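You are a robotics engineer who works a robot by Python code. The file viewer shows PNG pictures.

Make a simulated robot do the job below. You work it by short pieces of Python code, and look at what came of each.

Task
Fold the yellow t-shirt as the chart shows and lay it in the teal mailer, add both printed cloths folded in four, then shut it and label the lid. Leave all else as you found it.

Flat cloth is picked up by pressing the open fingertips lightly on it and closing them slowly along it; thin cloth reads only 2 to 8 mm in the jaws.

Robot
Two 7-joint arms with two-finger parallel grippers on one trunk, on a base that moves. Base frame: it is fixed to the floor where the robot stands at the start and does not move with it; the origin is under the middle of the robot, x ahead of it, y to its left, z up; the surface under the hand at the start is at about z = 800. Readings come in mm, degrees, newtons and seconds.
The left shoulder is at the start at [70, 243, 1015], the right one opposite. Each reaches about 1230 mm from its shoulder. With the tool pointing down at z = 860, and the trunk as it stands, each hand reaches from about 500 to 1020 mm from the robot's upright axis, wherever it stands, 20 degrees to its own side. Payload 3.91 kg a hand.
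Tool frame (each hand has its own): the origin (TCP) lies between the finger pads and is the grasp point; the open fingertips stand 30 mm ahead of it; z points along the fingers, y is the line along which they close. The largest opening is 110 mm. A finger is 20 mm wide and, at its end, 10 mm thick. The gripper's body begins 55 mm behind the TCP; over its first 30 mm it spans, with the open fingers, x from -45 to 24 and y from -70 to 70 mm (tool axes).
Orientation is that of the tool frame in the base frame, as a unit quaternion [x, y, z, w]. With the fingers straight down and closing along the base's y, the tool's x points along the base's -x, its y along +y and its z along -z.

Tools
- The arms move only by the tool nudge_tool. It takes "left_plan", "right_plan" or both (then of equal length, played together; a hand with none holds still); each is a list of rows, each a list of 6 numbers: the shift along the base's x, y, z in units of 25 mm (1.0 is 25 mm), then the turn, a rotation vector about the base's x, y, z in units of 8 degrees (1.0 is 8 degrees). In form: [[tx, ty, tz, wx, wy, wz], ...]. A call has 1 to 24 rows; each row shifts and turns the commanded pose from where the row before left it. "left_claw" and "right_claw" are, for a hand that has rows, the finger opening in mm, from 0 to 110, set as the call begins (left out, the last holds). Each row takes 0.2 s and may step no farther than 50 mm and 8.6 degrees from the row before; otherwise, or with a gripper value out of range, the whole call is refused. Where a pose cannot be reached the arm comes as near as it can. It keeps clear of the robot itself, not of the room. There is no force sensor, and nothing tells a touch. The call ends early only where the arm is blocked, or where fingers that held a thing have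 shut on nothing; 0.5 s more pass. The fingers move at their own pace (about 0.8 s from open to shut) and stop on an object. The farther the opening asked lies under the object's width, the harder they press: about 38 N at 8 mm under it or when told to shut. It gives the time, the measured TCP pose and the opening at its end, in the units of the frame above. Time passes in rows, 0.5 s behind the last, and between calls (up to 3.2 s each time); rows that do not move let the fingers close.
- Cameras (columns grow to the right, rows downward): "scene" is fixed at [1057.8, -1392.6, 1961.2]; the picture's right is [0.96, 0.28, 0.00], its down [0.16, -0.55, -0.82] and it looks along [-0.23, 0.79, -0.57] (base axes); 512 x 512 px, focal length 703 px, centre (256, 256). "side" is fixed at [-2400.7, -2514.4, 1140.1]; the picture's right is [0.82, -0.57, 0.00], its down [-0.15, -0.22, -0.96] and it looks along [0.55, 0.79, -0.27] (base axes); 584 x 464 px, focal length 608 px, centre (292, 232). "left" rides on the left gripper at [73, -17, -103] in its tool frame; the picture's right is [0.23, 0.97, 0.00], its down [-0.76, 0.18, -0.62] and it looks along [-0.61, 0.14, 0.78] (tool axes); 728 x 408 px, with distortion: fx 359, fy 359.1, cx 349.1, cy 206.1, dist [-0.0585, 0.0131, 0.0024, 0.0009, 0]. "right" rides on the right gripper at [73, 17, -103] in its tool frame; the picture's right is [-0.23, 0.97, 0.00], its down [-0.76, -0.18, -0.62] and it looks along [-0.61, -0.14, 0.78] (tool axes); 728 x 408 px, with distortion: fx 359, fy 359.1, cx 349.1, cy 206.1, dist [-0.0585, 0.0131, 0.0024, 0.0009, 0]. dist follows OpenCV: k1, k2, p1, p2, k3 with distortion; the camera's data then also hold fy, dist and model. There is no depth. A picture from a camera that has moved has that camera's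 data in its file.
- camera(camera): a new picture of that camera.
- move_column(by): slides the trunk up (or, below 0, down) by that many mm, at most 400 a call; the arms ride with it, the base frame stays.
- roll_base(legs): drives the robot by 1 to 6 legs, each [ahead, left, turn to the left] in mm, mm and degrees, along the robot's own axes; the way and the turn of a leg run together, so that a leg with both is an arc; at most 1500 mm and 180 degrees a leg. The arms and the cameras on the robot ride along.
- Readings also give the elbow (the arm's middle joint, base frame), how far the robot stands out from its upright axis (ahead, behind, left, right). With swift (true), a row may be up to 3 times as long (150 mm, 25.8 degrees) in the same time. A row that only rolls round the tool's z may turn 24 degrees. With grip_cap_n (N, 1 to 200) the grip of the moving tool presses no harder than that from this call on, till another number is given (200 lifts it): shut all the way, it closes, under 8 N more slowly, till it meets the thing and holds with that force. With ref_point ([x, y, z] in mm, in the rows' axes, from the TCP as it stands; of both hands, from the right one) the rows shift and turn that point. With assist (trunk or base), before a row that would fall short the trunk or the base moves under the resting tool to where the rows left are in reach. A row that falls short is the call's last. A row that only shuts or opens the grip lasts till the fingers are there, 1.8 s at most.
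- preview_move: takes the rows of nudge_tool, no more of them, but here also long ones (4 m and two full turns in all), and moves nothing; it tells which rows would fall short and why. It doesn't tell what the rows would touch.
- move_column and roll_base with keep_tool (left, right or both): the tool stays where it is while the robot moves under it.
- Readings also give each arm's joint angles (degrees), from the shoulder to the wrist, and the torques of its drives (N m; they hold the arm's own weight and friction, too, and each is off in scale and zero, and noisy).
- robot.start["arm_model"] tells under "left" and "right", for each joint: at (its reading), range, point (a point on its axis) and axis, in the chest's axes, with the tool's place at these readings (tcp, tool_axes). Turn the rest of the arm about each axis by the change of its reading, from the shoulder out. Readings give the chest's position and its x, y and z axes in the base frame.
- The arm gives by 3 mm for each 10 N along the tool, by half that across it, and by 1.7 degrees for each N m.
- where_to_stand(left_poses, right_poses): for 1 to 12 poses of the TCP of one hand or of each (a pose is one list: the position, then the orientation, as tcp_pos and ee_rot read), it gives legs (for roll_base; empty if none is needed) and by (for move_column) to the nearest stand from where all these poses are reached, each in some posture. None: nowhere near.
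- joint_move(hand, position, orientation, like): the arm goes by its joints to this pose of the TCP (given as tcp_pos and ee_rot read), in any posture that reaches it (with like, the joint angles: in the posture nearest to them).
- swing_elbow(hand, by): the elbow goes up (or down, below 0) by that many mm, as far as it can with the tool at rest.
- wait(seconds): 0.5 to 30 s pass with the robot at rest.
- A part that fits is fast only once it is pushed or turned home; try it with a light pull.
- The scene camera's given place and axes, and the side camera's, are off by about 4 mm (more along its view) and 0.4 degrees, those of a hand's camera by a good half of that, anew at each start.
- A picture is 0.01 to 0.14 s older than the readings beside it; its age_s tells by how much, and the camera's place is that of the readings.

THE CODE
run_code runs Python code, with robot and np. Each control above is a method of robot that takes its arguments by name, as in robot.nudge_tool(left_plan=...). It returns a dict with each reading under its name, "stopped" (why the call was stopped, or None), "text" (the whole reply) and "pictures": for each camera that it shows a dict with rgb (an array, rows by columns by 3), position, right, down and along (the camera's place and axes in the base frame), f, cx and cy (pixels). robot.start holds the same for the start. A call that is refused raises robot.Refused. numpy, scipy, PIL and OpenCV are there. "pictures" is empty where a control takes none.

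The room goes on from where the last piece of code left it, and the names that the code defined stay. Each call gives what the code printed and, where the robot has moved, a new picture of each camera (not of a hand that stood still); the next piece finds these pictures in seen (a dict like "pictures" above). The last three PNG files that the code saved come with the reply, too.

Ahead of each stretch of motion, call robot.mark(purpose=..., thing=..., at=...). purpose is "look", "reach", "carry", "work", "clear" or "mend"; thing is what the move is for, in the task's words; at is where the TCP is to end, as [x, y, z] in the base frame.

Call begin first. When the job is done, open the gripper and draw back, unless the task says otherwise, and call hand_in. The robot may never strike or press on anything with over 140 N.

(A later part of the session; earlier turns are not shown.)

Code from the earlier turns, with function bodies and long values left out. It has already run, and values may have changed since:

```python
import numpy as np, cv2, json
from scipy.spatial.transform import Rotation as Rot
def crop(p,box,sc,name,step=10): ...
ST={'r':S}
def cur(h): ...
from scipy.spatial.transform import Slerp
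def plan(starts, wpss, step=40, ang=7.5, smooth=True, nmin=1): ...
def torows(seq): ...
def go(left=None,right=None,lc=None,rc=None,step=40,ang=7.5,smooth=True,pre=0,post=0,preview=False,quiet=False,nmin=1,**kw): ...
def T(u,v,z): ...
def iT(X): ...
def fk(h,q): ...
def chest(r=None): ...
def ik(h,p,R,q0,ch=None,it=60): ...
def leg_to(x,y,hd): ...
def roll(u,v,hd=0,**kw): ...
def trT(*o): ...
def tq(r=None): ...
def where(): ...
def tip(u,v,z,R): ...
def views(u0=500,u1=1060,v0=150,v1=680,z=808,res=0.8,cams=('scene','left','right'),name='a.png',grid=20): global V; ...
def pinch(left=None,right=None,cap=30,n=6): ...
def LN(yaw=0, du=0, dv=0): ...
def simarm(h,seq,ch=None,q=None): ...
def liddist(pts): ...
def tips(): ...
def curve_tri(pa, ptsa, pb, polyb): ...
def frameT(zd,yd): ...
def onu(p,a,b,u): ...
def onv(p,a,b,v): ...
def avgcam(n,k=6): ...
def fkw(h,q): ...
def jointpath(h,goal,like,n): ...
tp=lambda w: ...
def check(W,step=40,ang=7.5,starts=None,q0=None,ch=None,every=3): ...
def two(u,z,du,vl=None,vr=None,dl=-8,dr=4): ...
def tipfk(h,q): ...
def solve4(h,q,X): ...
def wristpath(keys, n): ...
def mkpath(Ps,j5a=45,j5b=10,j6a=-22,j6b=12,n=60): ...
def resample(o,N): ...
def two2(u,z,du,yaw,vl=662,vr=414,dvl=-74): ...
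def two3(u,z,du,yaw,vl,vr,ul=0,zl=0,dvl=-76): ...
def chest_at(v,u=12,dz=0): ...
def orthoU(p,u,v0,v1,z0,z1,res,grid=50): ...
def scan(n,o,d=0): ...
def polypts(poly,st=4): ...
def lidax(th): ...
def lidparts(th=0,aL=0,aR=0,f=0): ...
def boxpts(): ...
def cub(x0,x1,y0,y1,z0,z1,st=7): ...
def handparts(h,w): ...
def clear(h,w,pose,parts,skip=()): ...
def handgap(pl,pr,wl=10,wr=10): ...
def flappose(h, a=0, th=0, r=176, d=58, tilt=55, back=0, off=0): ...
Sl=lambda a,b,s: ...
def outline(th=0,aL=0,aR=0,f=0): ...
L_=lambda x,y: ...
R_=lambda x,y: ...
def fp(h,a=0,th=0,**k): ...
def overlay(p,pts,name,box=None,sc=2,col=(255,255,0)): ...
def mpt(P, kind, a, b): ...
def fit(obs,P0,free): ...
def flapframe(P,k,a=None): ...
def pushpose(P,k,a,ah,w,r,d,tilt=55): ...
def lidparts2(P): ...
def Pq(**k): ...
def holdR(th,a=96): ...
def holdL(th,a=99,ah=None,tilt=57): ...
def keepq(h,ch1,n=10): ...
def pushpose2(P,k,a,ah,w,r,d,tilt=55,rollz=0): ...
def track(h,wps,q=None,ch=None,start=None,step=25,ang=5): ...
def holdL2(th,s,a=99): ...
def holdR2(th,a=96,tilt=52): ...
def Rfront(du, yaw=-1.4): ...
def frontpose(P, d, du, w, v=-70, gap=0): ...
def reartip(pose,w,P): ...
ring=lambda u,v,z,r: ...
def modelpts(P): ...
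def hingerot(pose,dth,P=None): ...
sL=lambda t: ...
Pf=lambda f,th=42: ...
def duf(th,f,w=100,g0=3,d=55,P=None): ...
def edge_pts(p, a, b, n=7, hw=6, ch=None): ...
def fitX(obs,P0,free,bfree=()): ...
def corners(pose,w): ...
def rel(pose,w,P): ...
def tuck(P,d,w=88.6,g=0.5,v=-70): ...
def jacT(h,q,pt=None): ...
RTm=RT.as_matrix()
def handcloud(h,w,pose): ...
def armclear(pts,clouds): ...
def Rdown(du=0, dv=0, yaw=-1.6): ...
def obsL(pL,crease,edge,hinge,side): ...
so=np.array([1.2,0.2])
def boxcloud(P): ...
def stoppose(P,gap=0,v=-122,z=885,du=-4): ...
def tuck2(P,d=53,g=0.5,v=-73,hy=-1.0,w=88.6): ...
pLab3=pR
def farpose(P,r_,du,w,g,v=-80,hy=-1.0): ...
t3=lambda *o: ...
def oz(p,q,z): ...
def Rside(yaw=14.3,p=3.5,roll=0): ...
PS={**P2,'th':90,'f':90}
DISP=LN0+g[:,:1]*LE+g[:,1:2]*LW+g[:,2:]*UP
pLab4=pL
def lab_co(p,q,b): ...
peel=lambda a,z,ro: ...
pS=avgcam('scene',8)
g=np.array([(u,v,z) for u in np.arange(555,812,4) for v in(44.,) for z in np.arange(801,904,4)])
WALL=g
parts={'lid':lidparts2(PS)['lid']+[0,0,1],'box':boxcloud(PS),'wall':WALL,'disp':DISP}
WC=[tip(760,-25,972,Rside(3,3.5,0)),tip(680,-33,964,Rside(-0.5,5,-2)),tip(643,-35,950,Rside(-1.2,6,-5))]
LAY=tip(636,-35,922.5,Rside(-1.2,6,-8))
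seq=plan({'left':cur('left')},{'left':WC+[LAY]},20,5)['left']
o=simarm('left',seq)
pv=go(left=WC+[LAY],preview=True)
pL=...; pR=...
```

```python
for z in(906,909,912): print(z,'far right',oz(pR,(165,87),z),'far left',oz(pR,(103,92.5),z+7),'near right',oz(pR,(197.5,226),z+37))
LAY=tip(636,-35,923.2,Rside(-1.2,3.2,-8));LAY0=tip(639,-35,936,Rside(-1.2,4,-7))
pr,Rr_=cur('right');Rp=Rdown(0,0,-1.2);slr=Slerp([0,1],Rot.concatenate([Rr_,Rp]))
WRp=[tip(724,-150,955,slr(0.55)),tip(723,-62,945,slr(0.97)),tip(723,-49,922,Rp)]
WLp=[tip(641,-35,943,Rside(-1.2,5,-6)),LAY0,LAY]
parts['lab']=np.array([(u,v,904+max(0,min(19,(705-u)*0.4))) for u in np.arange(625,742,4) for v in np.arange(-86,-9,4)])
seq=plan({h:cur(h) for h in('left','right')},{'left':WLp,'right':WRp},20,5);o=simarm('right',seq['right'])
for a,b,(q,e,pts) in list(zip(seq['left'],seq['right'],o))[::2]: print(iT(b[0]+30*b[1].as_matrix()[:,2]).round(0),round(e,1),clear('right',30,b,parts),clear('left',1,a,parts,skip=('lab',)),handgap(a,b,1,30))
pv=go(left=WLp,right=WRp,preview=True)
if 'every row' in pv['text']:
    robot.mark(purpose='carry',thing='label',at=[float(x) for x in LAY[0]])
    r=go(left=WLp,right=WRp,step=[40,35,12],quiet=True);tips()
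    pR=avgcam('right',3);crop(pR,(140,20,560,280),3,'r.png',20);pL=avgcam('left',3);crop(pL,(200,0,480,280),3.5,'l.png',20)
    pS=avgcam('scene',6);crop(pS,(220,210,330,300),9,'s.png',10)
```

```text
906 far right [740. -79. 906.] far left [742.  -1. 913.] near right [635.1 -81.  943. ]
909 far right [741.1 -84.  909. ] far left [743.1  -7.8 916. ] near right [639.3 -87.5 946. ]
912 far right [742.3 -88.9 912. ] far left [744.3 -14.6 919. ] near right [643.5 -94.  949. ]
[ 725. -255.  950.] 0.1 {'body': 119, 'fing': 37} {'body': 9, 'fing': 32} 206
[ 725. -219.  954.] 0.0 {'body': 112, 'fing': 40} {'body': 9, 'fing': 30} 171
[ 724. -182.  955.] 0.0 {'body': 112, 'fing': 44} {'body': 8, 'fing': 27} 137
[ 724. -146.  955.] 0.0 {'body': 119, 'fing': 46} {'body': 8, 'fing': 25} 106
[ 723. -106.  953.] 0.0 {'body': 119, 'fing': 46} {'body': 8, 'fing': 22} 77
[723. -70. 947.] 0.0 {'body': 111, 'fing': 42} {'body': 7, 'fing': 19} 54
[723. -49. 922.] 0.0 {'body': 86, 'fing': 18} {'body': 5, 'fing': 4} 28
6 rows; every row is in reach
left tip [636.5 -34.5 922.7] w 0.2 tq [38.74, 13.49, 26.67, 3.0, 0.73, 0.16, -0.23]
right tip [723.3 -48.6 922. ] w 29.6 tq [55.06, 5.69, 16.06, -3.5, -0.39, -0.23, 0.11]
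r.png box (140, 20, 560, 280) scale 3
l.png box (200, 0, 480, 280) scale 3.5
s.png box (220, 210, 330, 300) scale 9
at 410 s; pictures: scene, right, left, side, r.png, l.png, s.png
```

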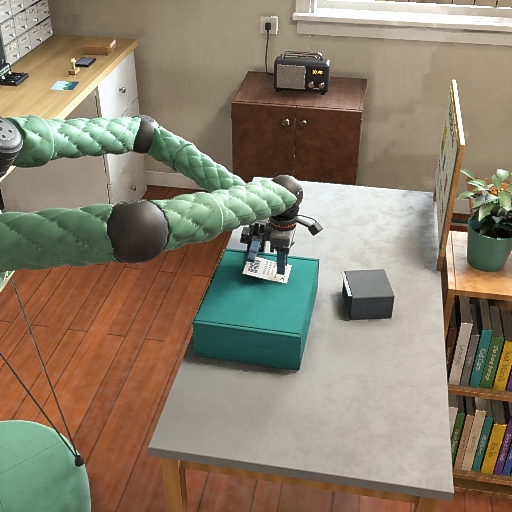

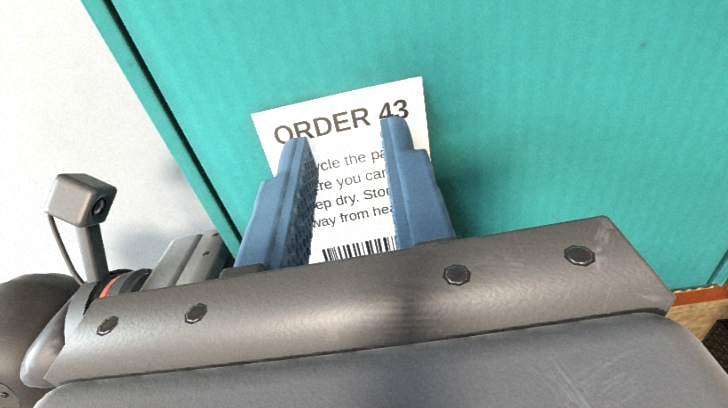

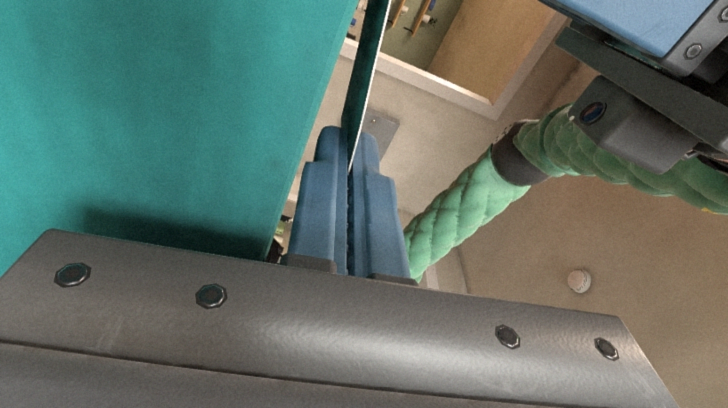

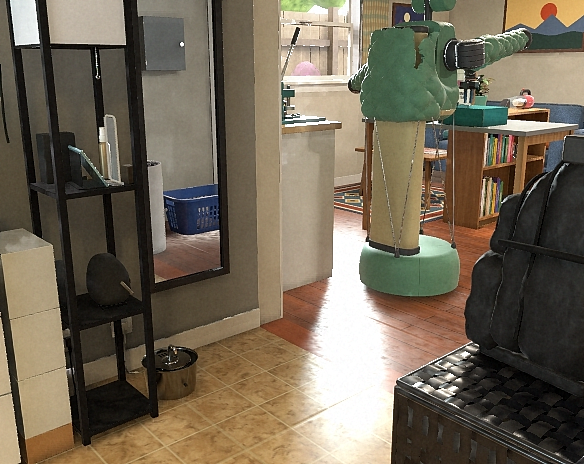

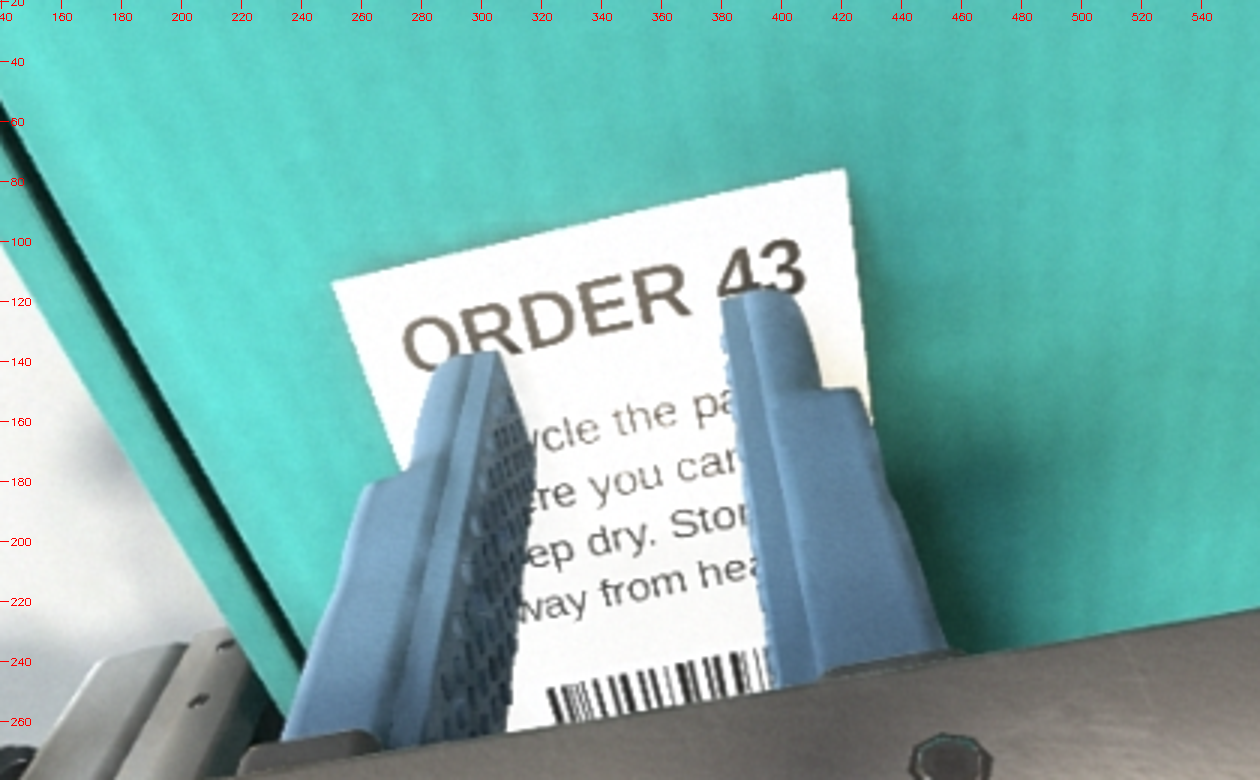

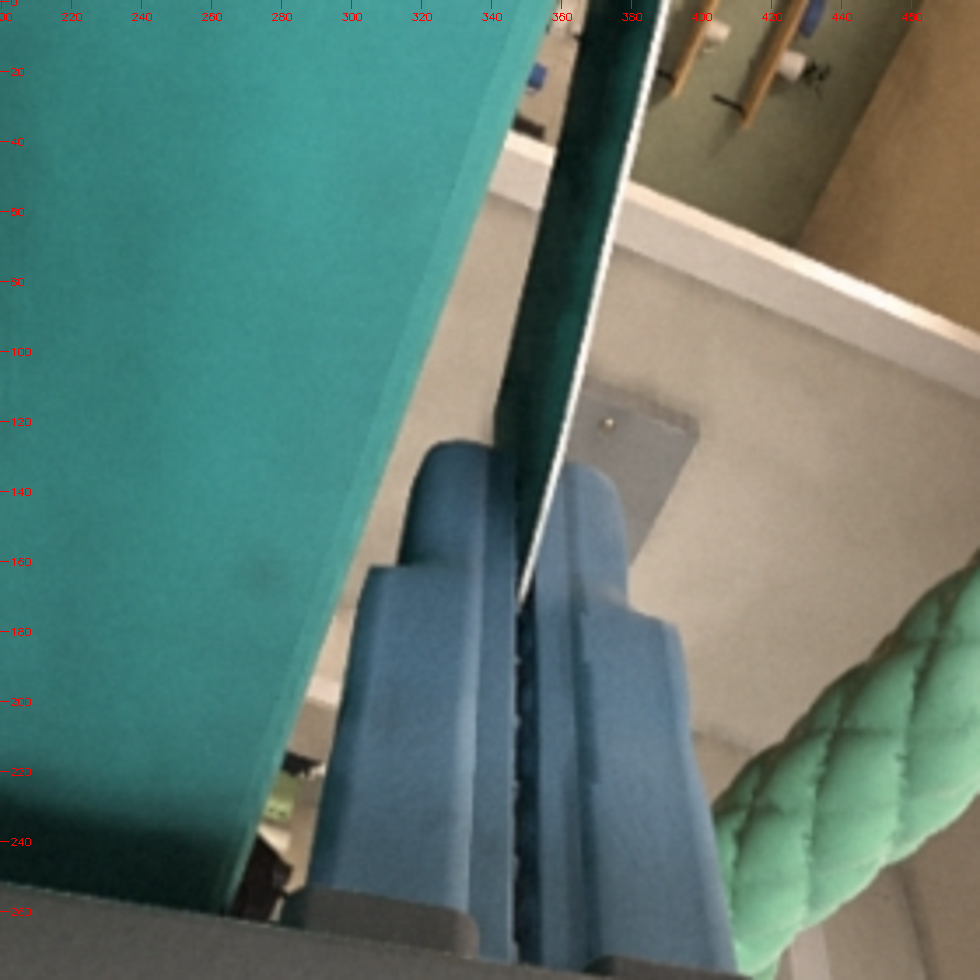

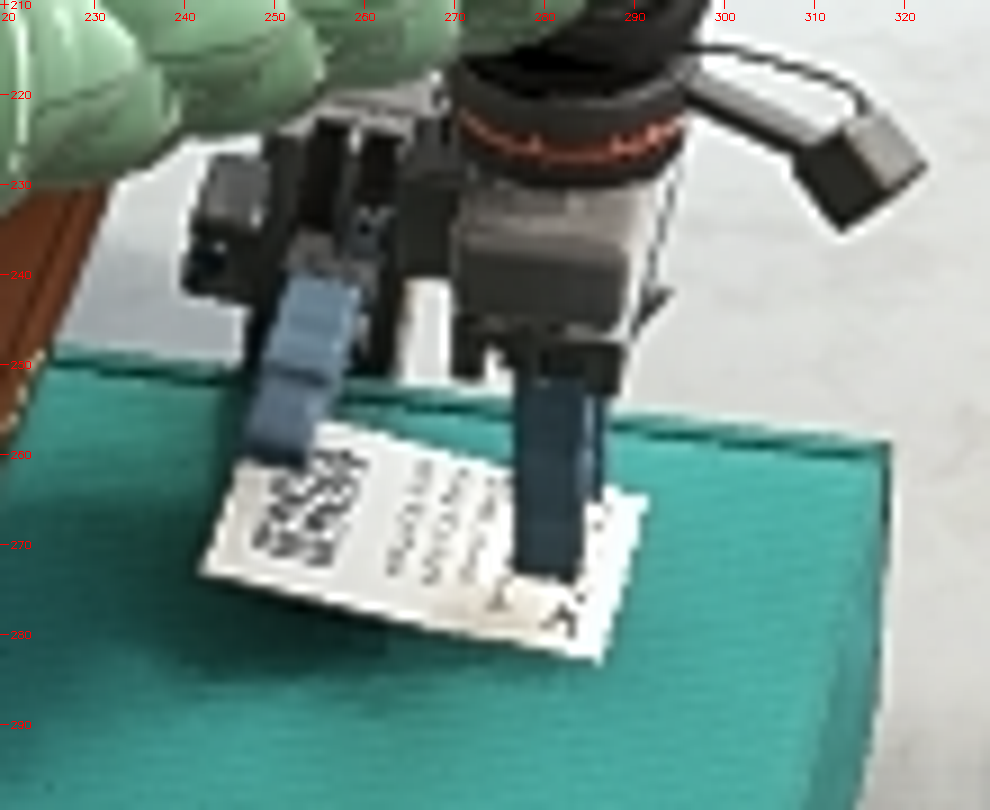

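```python
for z in(902,904,906): a,b=oz(pR,(250.3,113.3),z+2),oz(pR,(421.5,75.7),z);print(z,a,b,np.linalg.norm(a-b).round(1))
print(t3((pR,(421.5,75.7)),(pS,np.array((286.3,283.2))+so)),t3((pR,(250.3,113.3)),(pS,np.array((291.5,264.6))+so)))
PR1=tip(722,-47.5,902.3,Rp)
robot.mark(purpose='work',thing='press the label on the lid',at=[float(x) for x in PR1[0]])
r=go(right=[tip(722.5,-48,908,Rp),PR1],step=[12,3.5],post=1,quiet=True);tips()
pR=avgcam('right',3);crop(pR,(140,20,560,280),3,'r.png',20);pL=avgcam('left',3);crop(pL,(200,0,480,280),3.5,'l.png',20)
pS=avgcam('scene',6);crop(pS,(180,210,330,345),7,'s.png',10)
```

```text
902 [742.4  -8.  904. ] [740.  -84.6 902. ] 76.7
904 [743.1  -8.7 906. ] [740.8 -84.3 904. ] 75.7
906 [743.8  -9.5 908. ] [741.5 -84.1 906. ] 74.7
(array([741.6, -84.6, 902.4]), [1.3, 1.3]) (array([744.7,  -9.8, 907.8]), [0.9, 0.9])
left tip [637.4 -35.  922.7] w 0.2 tq [41.6, 13.89, 26.09, 4.4, 0.95, 0.94, -0.22]
right tip [722.  -48.  904.7] w 29.6 tq [49.89, 4.82, 13.08, -3.45, -0.59, -0.36, 0.0]
r.png box (140, 20, 560, 280) scale 3
l.png box (200, 0, 480, 280) scale 3.5
s.png box (180, 210, 330, 345) scale 7
at 412 s; pictures: scene, right, side, r.png, l.png, s.png
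```

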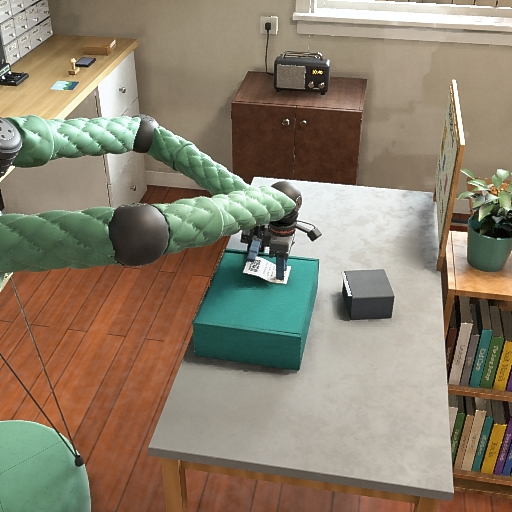

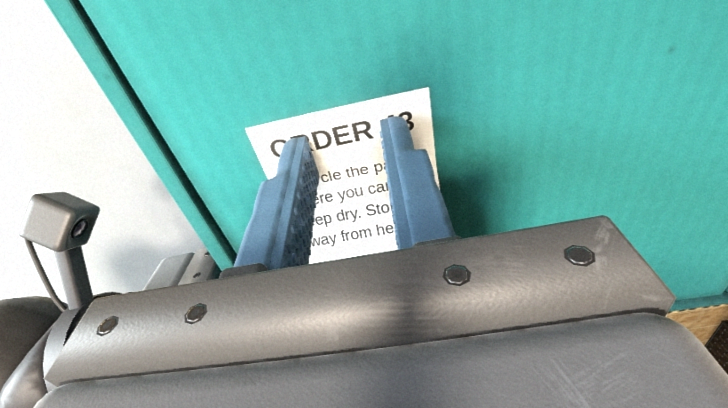

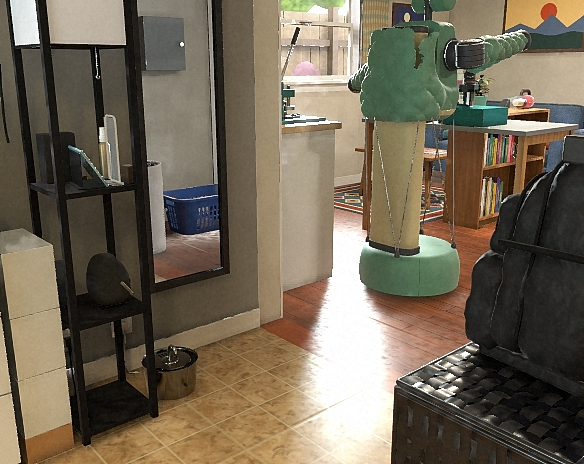

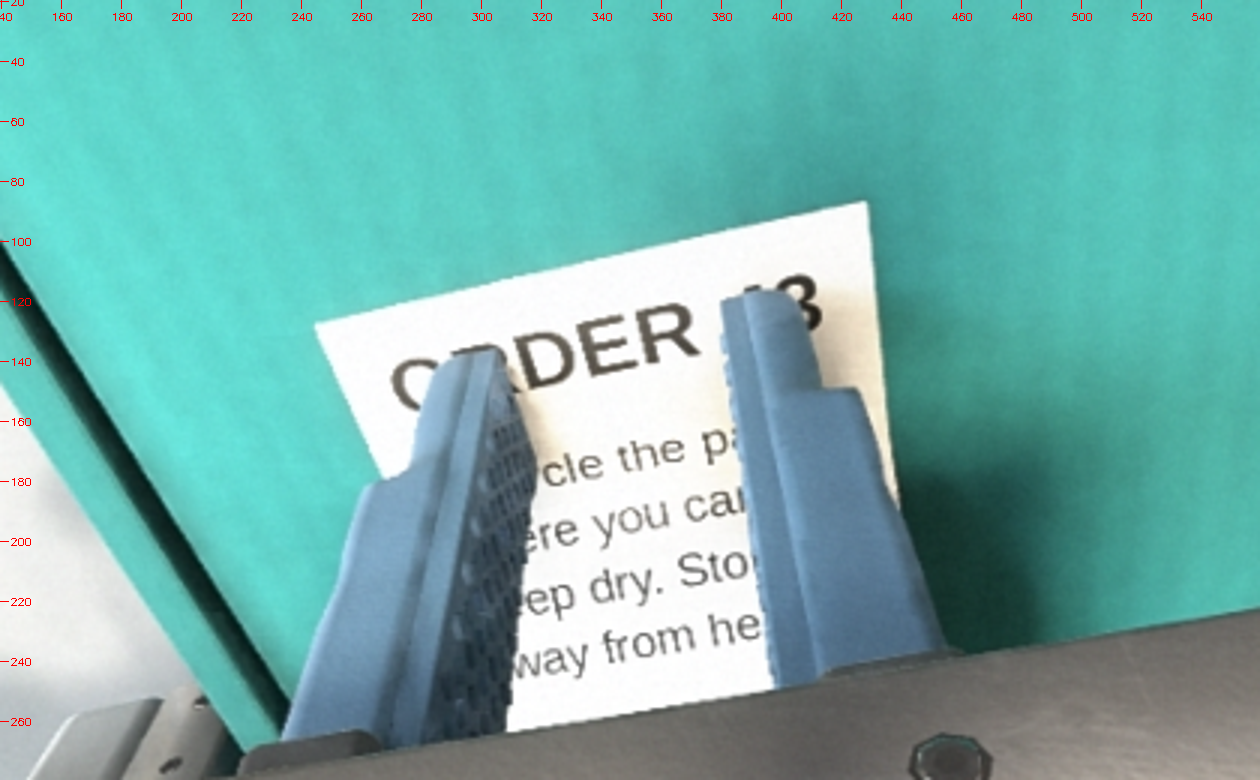

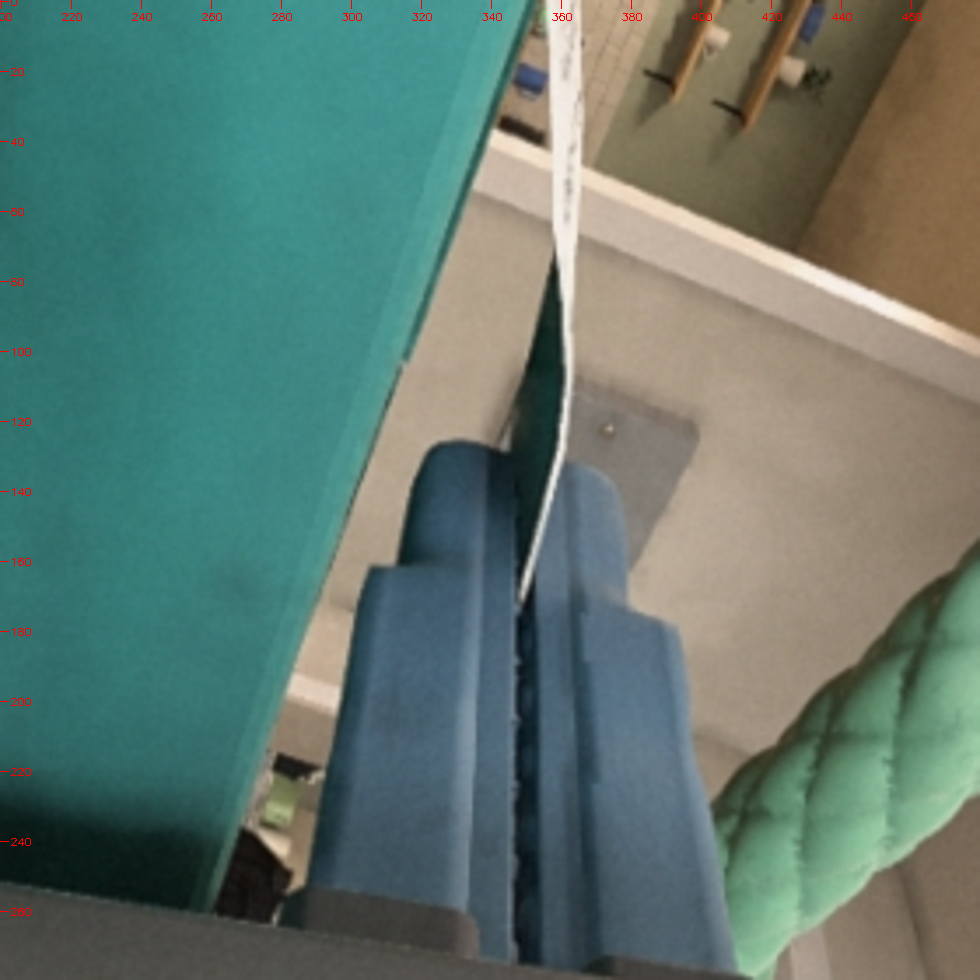

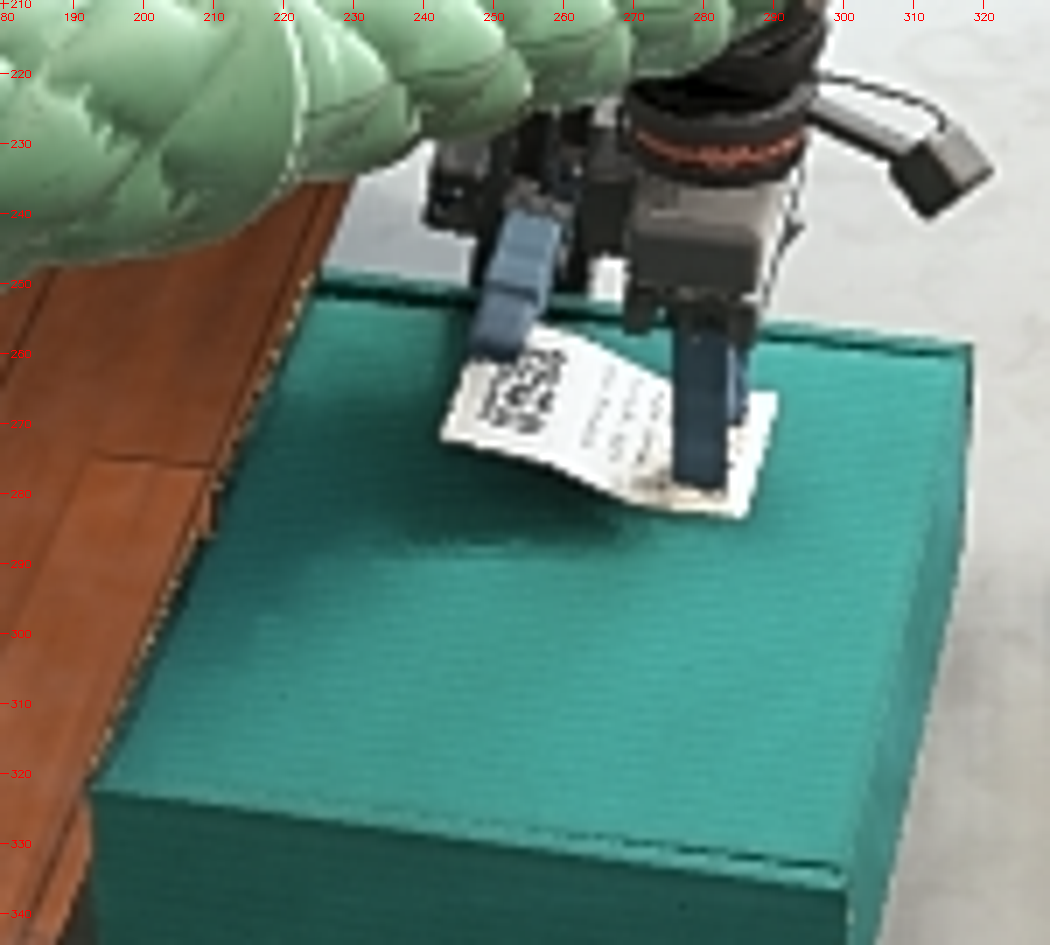

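```python
pl,Rl=cur('left');tl=iT(pl+30*Rl.as_matrix()[:,2]);zl=iT(pl+10*Rl.as_matrix()[:,2])-iT(pl);zl=RTm.T@Rl.as_matrix()[:,2];print(tl,zl)
WLr=[tip(*(tl-18*zl+[0,0,1]),Rl),tip(*(tl-55*zl+[0,0,3]),Rl)]
robot.mark(purpose='clear',thing='label',at=[float(x) for x in WLr[-1][0]])
r=go(left=WLr,lc=9,pre=2,step=[12,20],quiet=True);tips()
pR=avgcam('right',3);pL=avgcam('left',3);crop(pL,(200,0,480,280),3.5,'l.png',20)
pS=avgcam('scene',6);crop(pS,(180,210,330,345),7,'s.png',10)
```

```text
[637.4 -35.  922.7] [-0.  -1.  -0.1]
left tip [637.5  19.4 929.6] w 8.6 tq [40.15, 15.18, 26.26, 2.44, 0.85, 0.27, -0.27]
right tip [722.1 -47.9 903.9] w 29.6 tq [51.42, 5.82, 13.87, -3.13, -0.51, -0.36, 0.05]
l.png box (200, 0, 480, 280) scale 3.5
s.png box (180, 210, 330, 345) scale 7
at 413 s; pictures: scene, left, side, l.png, s.png
```

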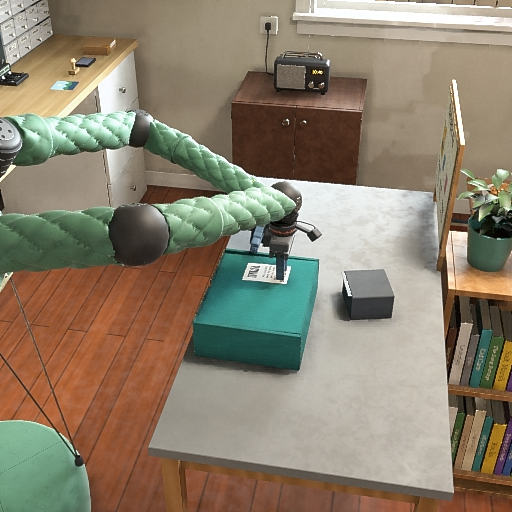

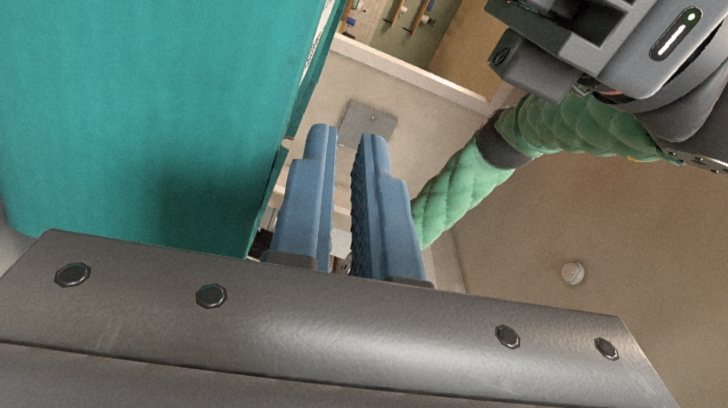

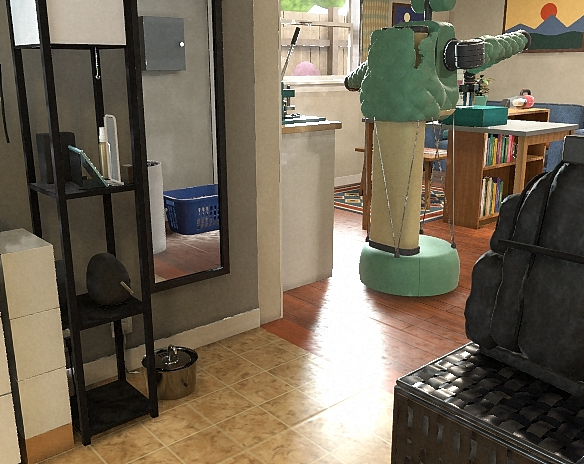

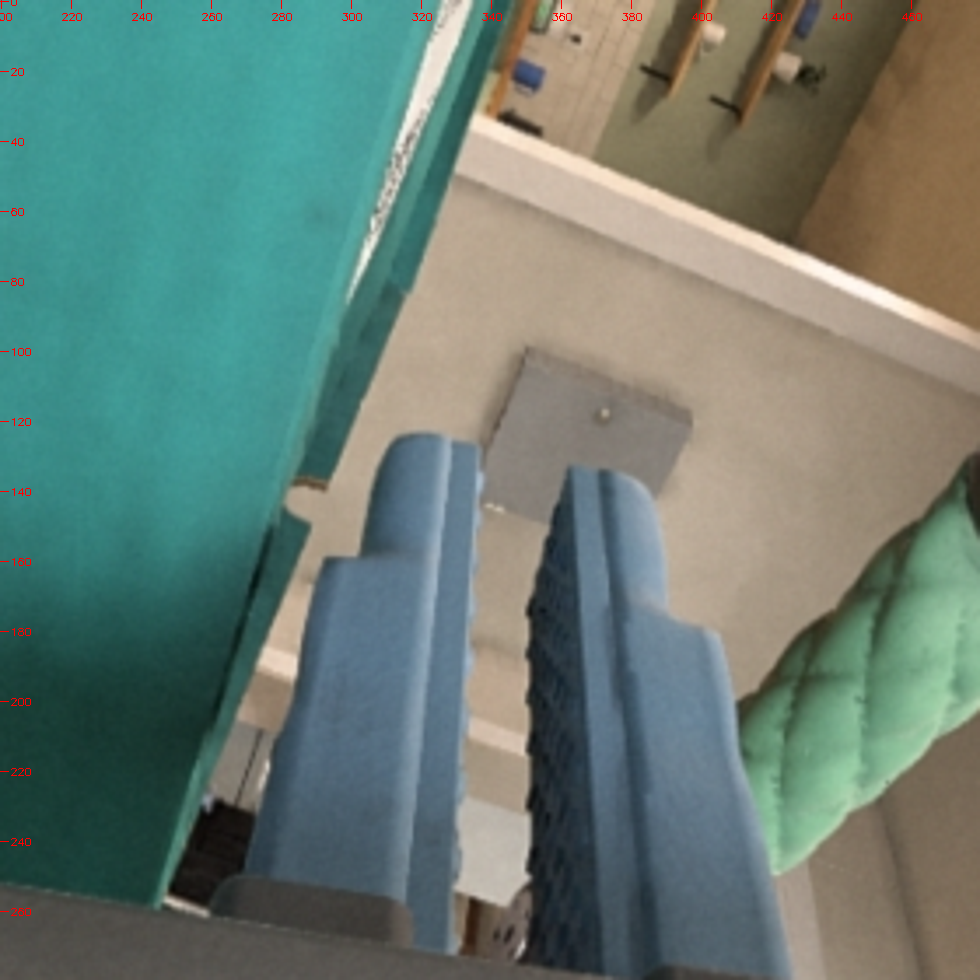

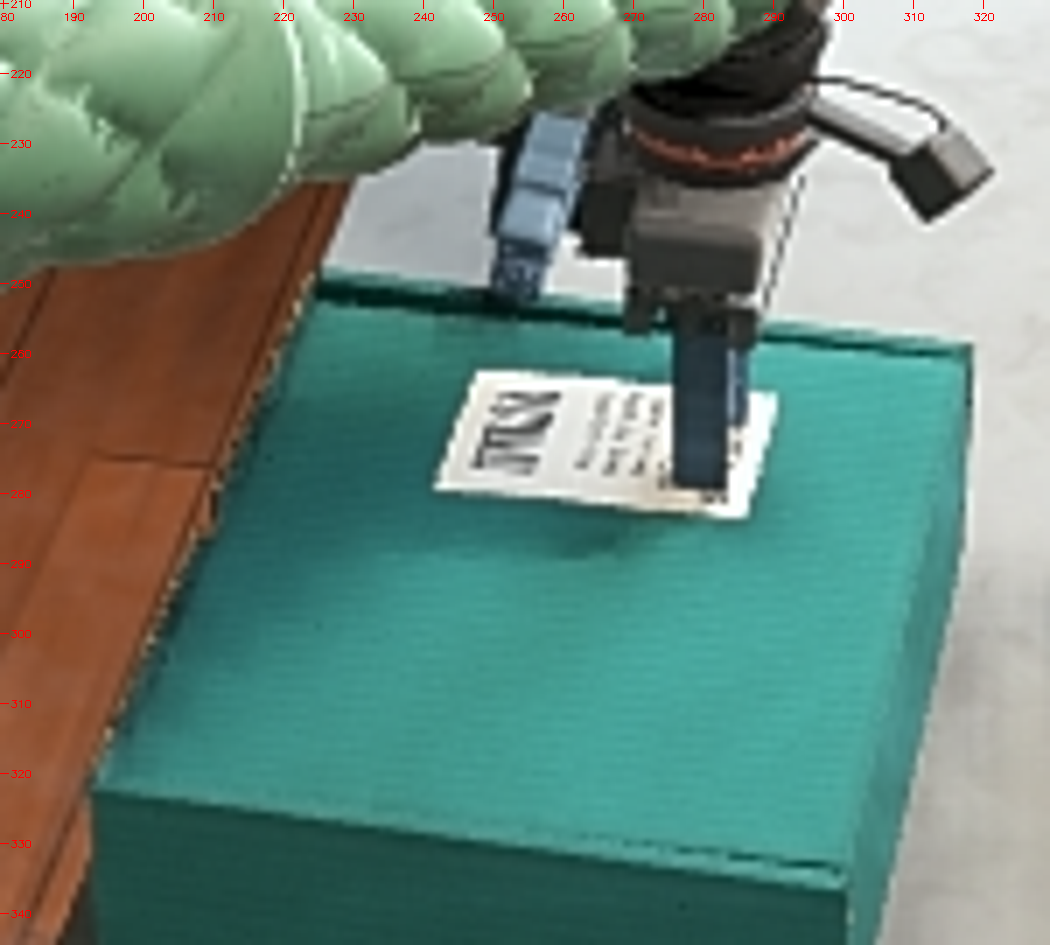

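```python
Rl=cur('left')[1];Rfin=Rside(-1.2,30,0);sl=Slerp([0,1],Rot.concatenate([Rl,Rfin]))
W1=[tip(720,-47.5,910,Rp),tip(703,-47,913,Rp),tip(686,-46.7,908,Rp),tip(684,-46.7,901.4,Rp)]
L1=[tip(637,40,933,sl(0.03)),tip(635,62,939,sl(.1)),tip(632,82,948,sl(.2)),tip(630,92,954,sl(.27))]
robot.mark(purpose='work',thing='press the label on the lid',at=[float(x) for x in W1[-1][0]])
r=go(left=L1,right=W1,step=[22,24,24,9],post=1,quiet=True);tips()
pS=avgcam('scene',6);crop(pS,(180,210,330,345),7,'s.png',10)
pL=avgcam('left',3);crop(pL,(160,0,440,200),4,'l.png',20)
```

```text
left tip [630.5  92.1 953.9] w 8.6 tq [37.43, 15.79, 26.74, 1.67, 0.95, 0.08, -0.22]
right tip [684.8 -46.3 902.5] w 29.8 tq [49.49, 4.37, 14.22, -1.4, 0.06, 0.02, -0.01]
s.png box (180, 210, 330, 345) scale 7
l.png box (160, 0, 440, 200) scale 4
at 415 s; pictures: scene, right, left, side, s.png, l.png
```

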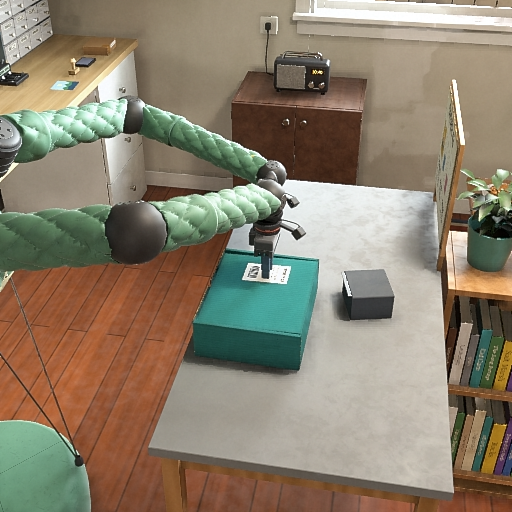

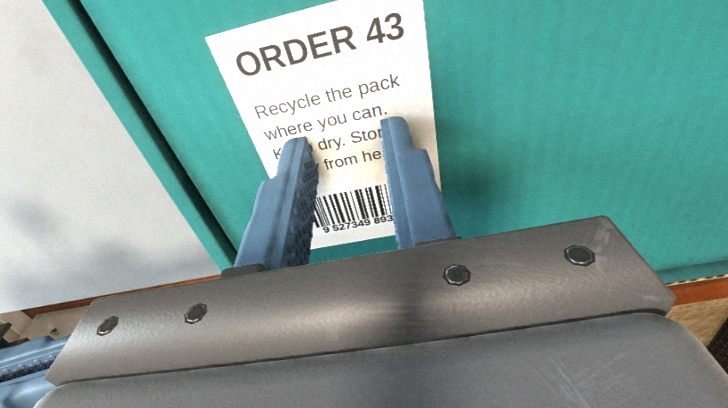

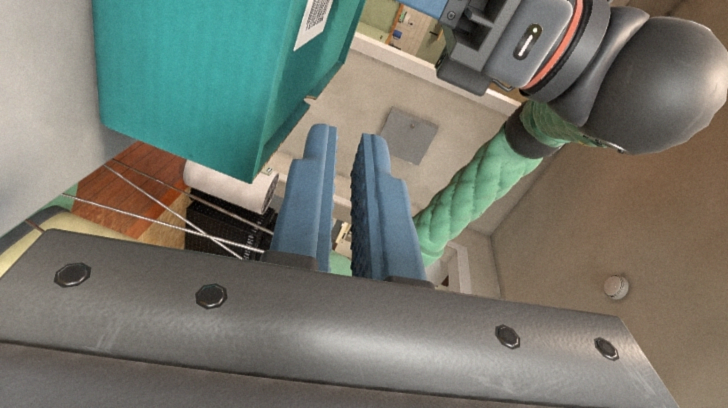

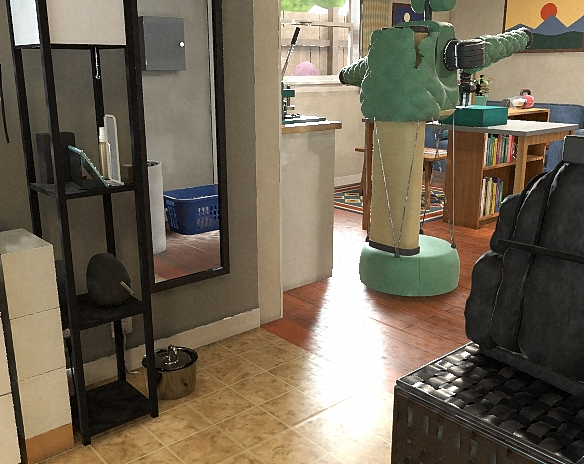

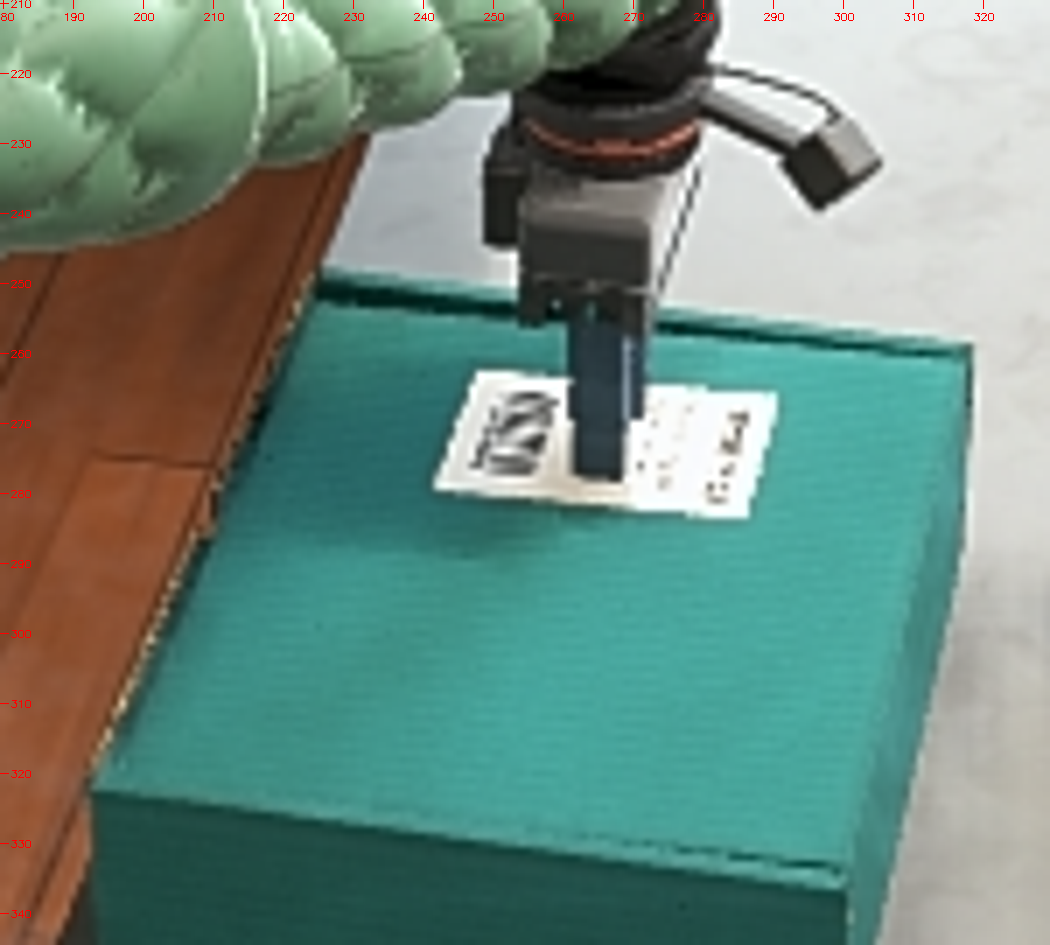

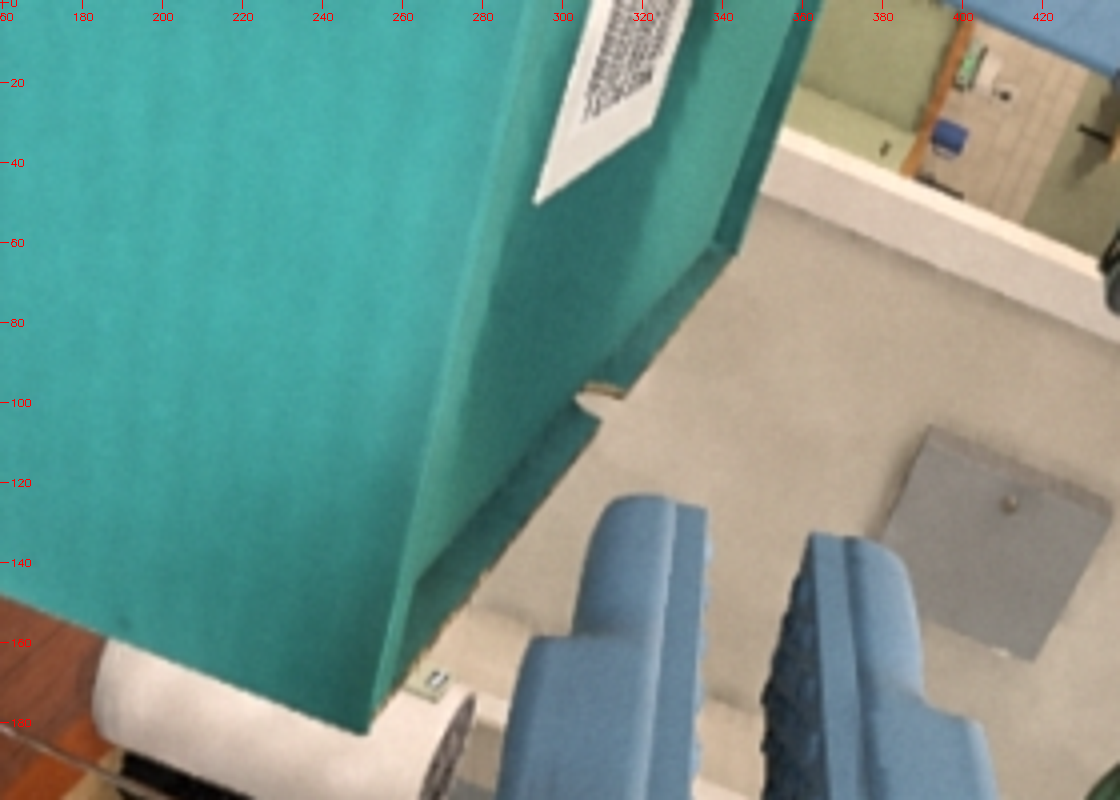

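```python
Rl=cur('left')[1];sl=Slerp([0,1],Rot.concatenate([Rl,Rfin]))
W2=[tip(682,-46.5,909,Rp),tip(664,-46,912,Rp),tip(646,-45.7,907,Rp),tip(644,-45.7,899.8,Rp)]
L2=[tip(626,110,966,sl(0.2)),tip(618,140,990,sl(.55)),tip(610,165,1012,sl(.87)),tip(607,175,1020,sl(1))]
robot.mark(purpose='work',thing='press the label on the lid',at=[float(x) for x in W2[-1][0]])
r=go(left=L2,right=W2,lc=70,step=[30,40,40,13],post=1,quiet=True);tips()
pS=avgcam('scene',6);crop(pS,(180,210,330,345),7,'s.png',10)
```

```text
left tip [ 606.8  175.1 1019.7] w 69.8 tq [33.52, 12.33, 27.05, -0.24, 0.95, 0.05, -0.27]
right tip [643.5 -46.7 900.9] w 29.6 tq [46.21, 3.84, 13.19, -1.3, -0.05, -0.45, 0.03]
s.png box (180, 210, 330, 345) scale 7
at 416 s; pictures: scene, right, left, side, s.png
```

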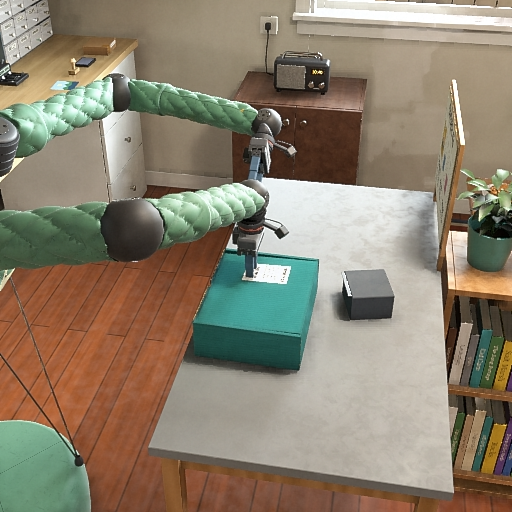

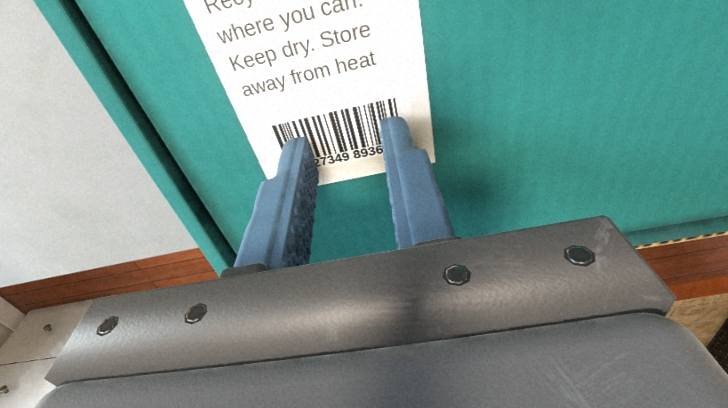

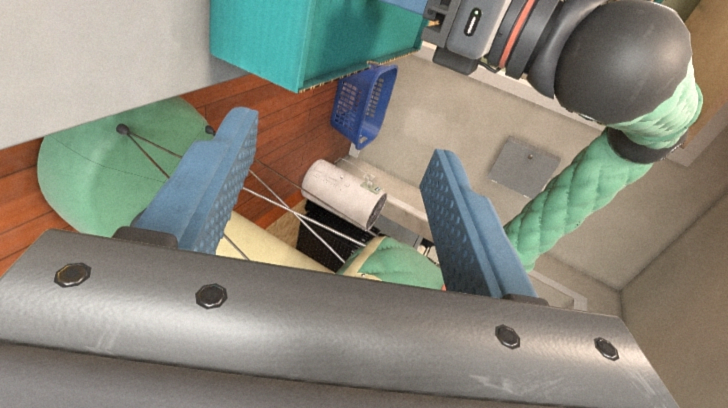

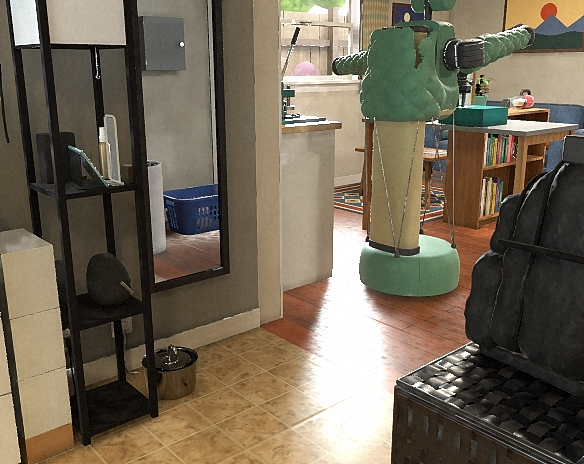

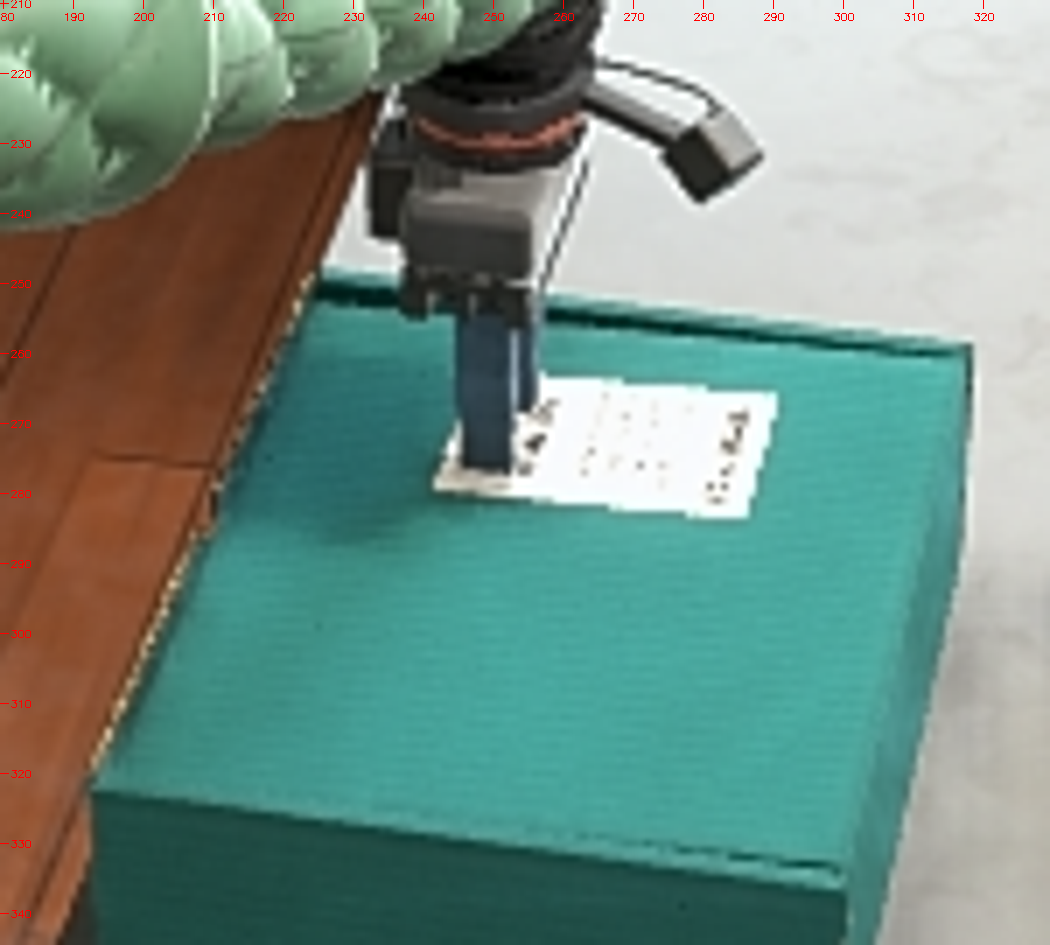

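```python
Rq=Rdown(2.2,0,-1.2);zs=lambda u:900.5+(u-643.5)*0.038;vv=lambda u:-46-(u-644)*0.021
K=[(643.5,-2),(643.5,-4.5),(643.5,-4.5),(644,3),(654,8),(664,3),(665,-4.5),(665,-4.5),(665,-4.5),(666,3),(684,9),(702,3),(703,-4.5),(703,-4.5)]
seq=[cur('right')]+[tip(u,vv(u),zs(u)+d,Rq) for u,d in K]
robot.mark(purpose='work',thing='press the label on the lid',at=[float(x) for x in seq[-1][0]])
r=robot.nudge_tool(right_plan=torows(seq));ST['r']=r;print(r['stopped']);tips()
pS=avgcam('scene',6);crop(pS,(180,210,330,375),6,'s.png',10)
```

```text
None
left tip [ 606.4  175.1 1019.8] w 69.8 tq [34.39, 11.87, 27.18, 0.03, 0.86, 0.06, -0.25]
right tip [700.8 -46.  902.4] w 29.8 tq [42.33, 6.37, 7.16, -4.29, -1.36, -0.53, -0.05]
s.png box (180, 210, 330, 375) scale 6
at 420 s; pictures: scene, right, side, s.png
```

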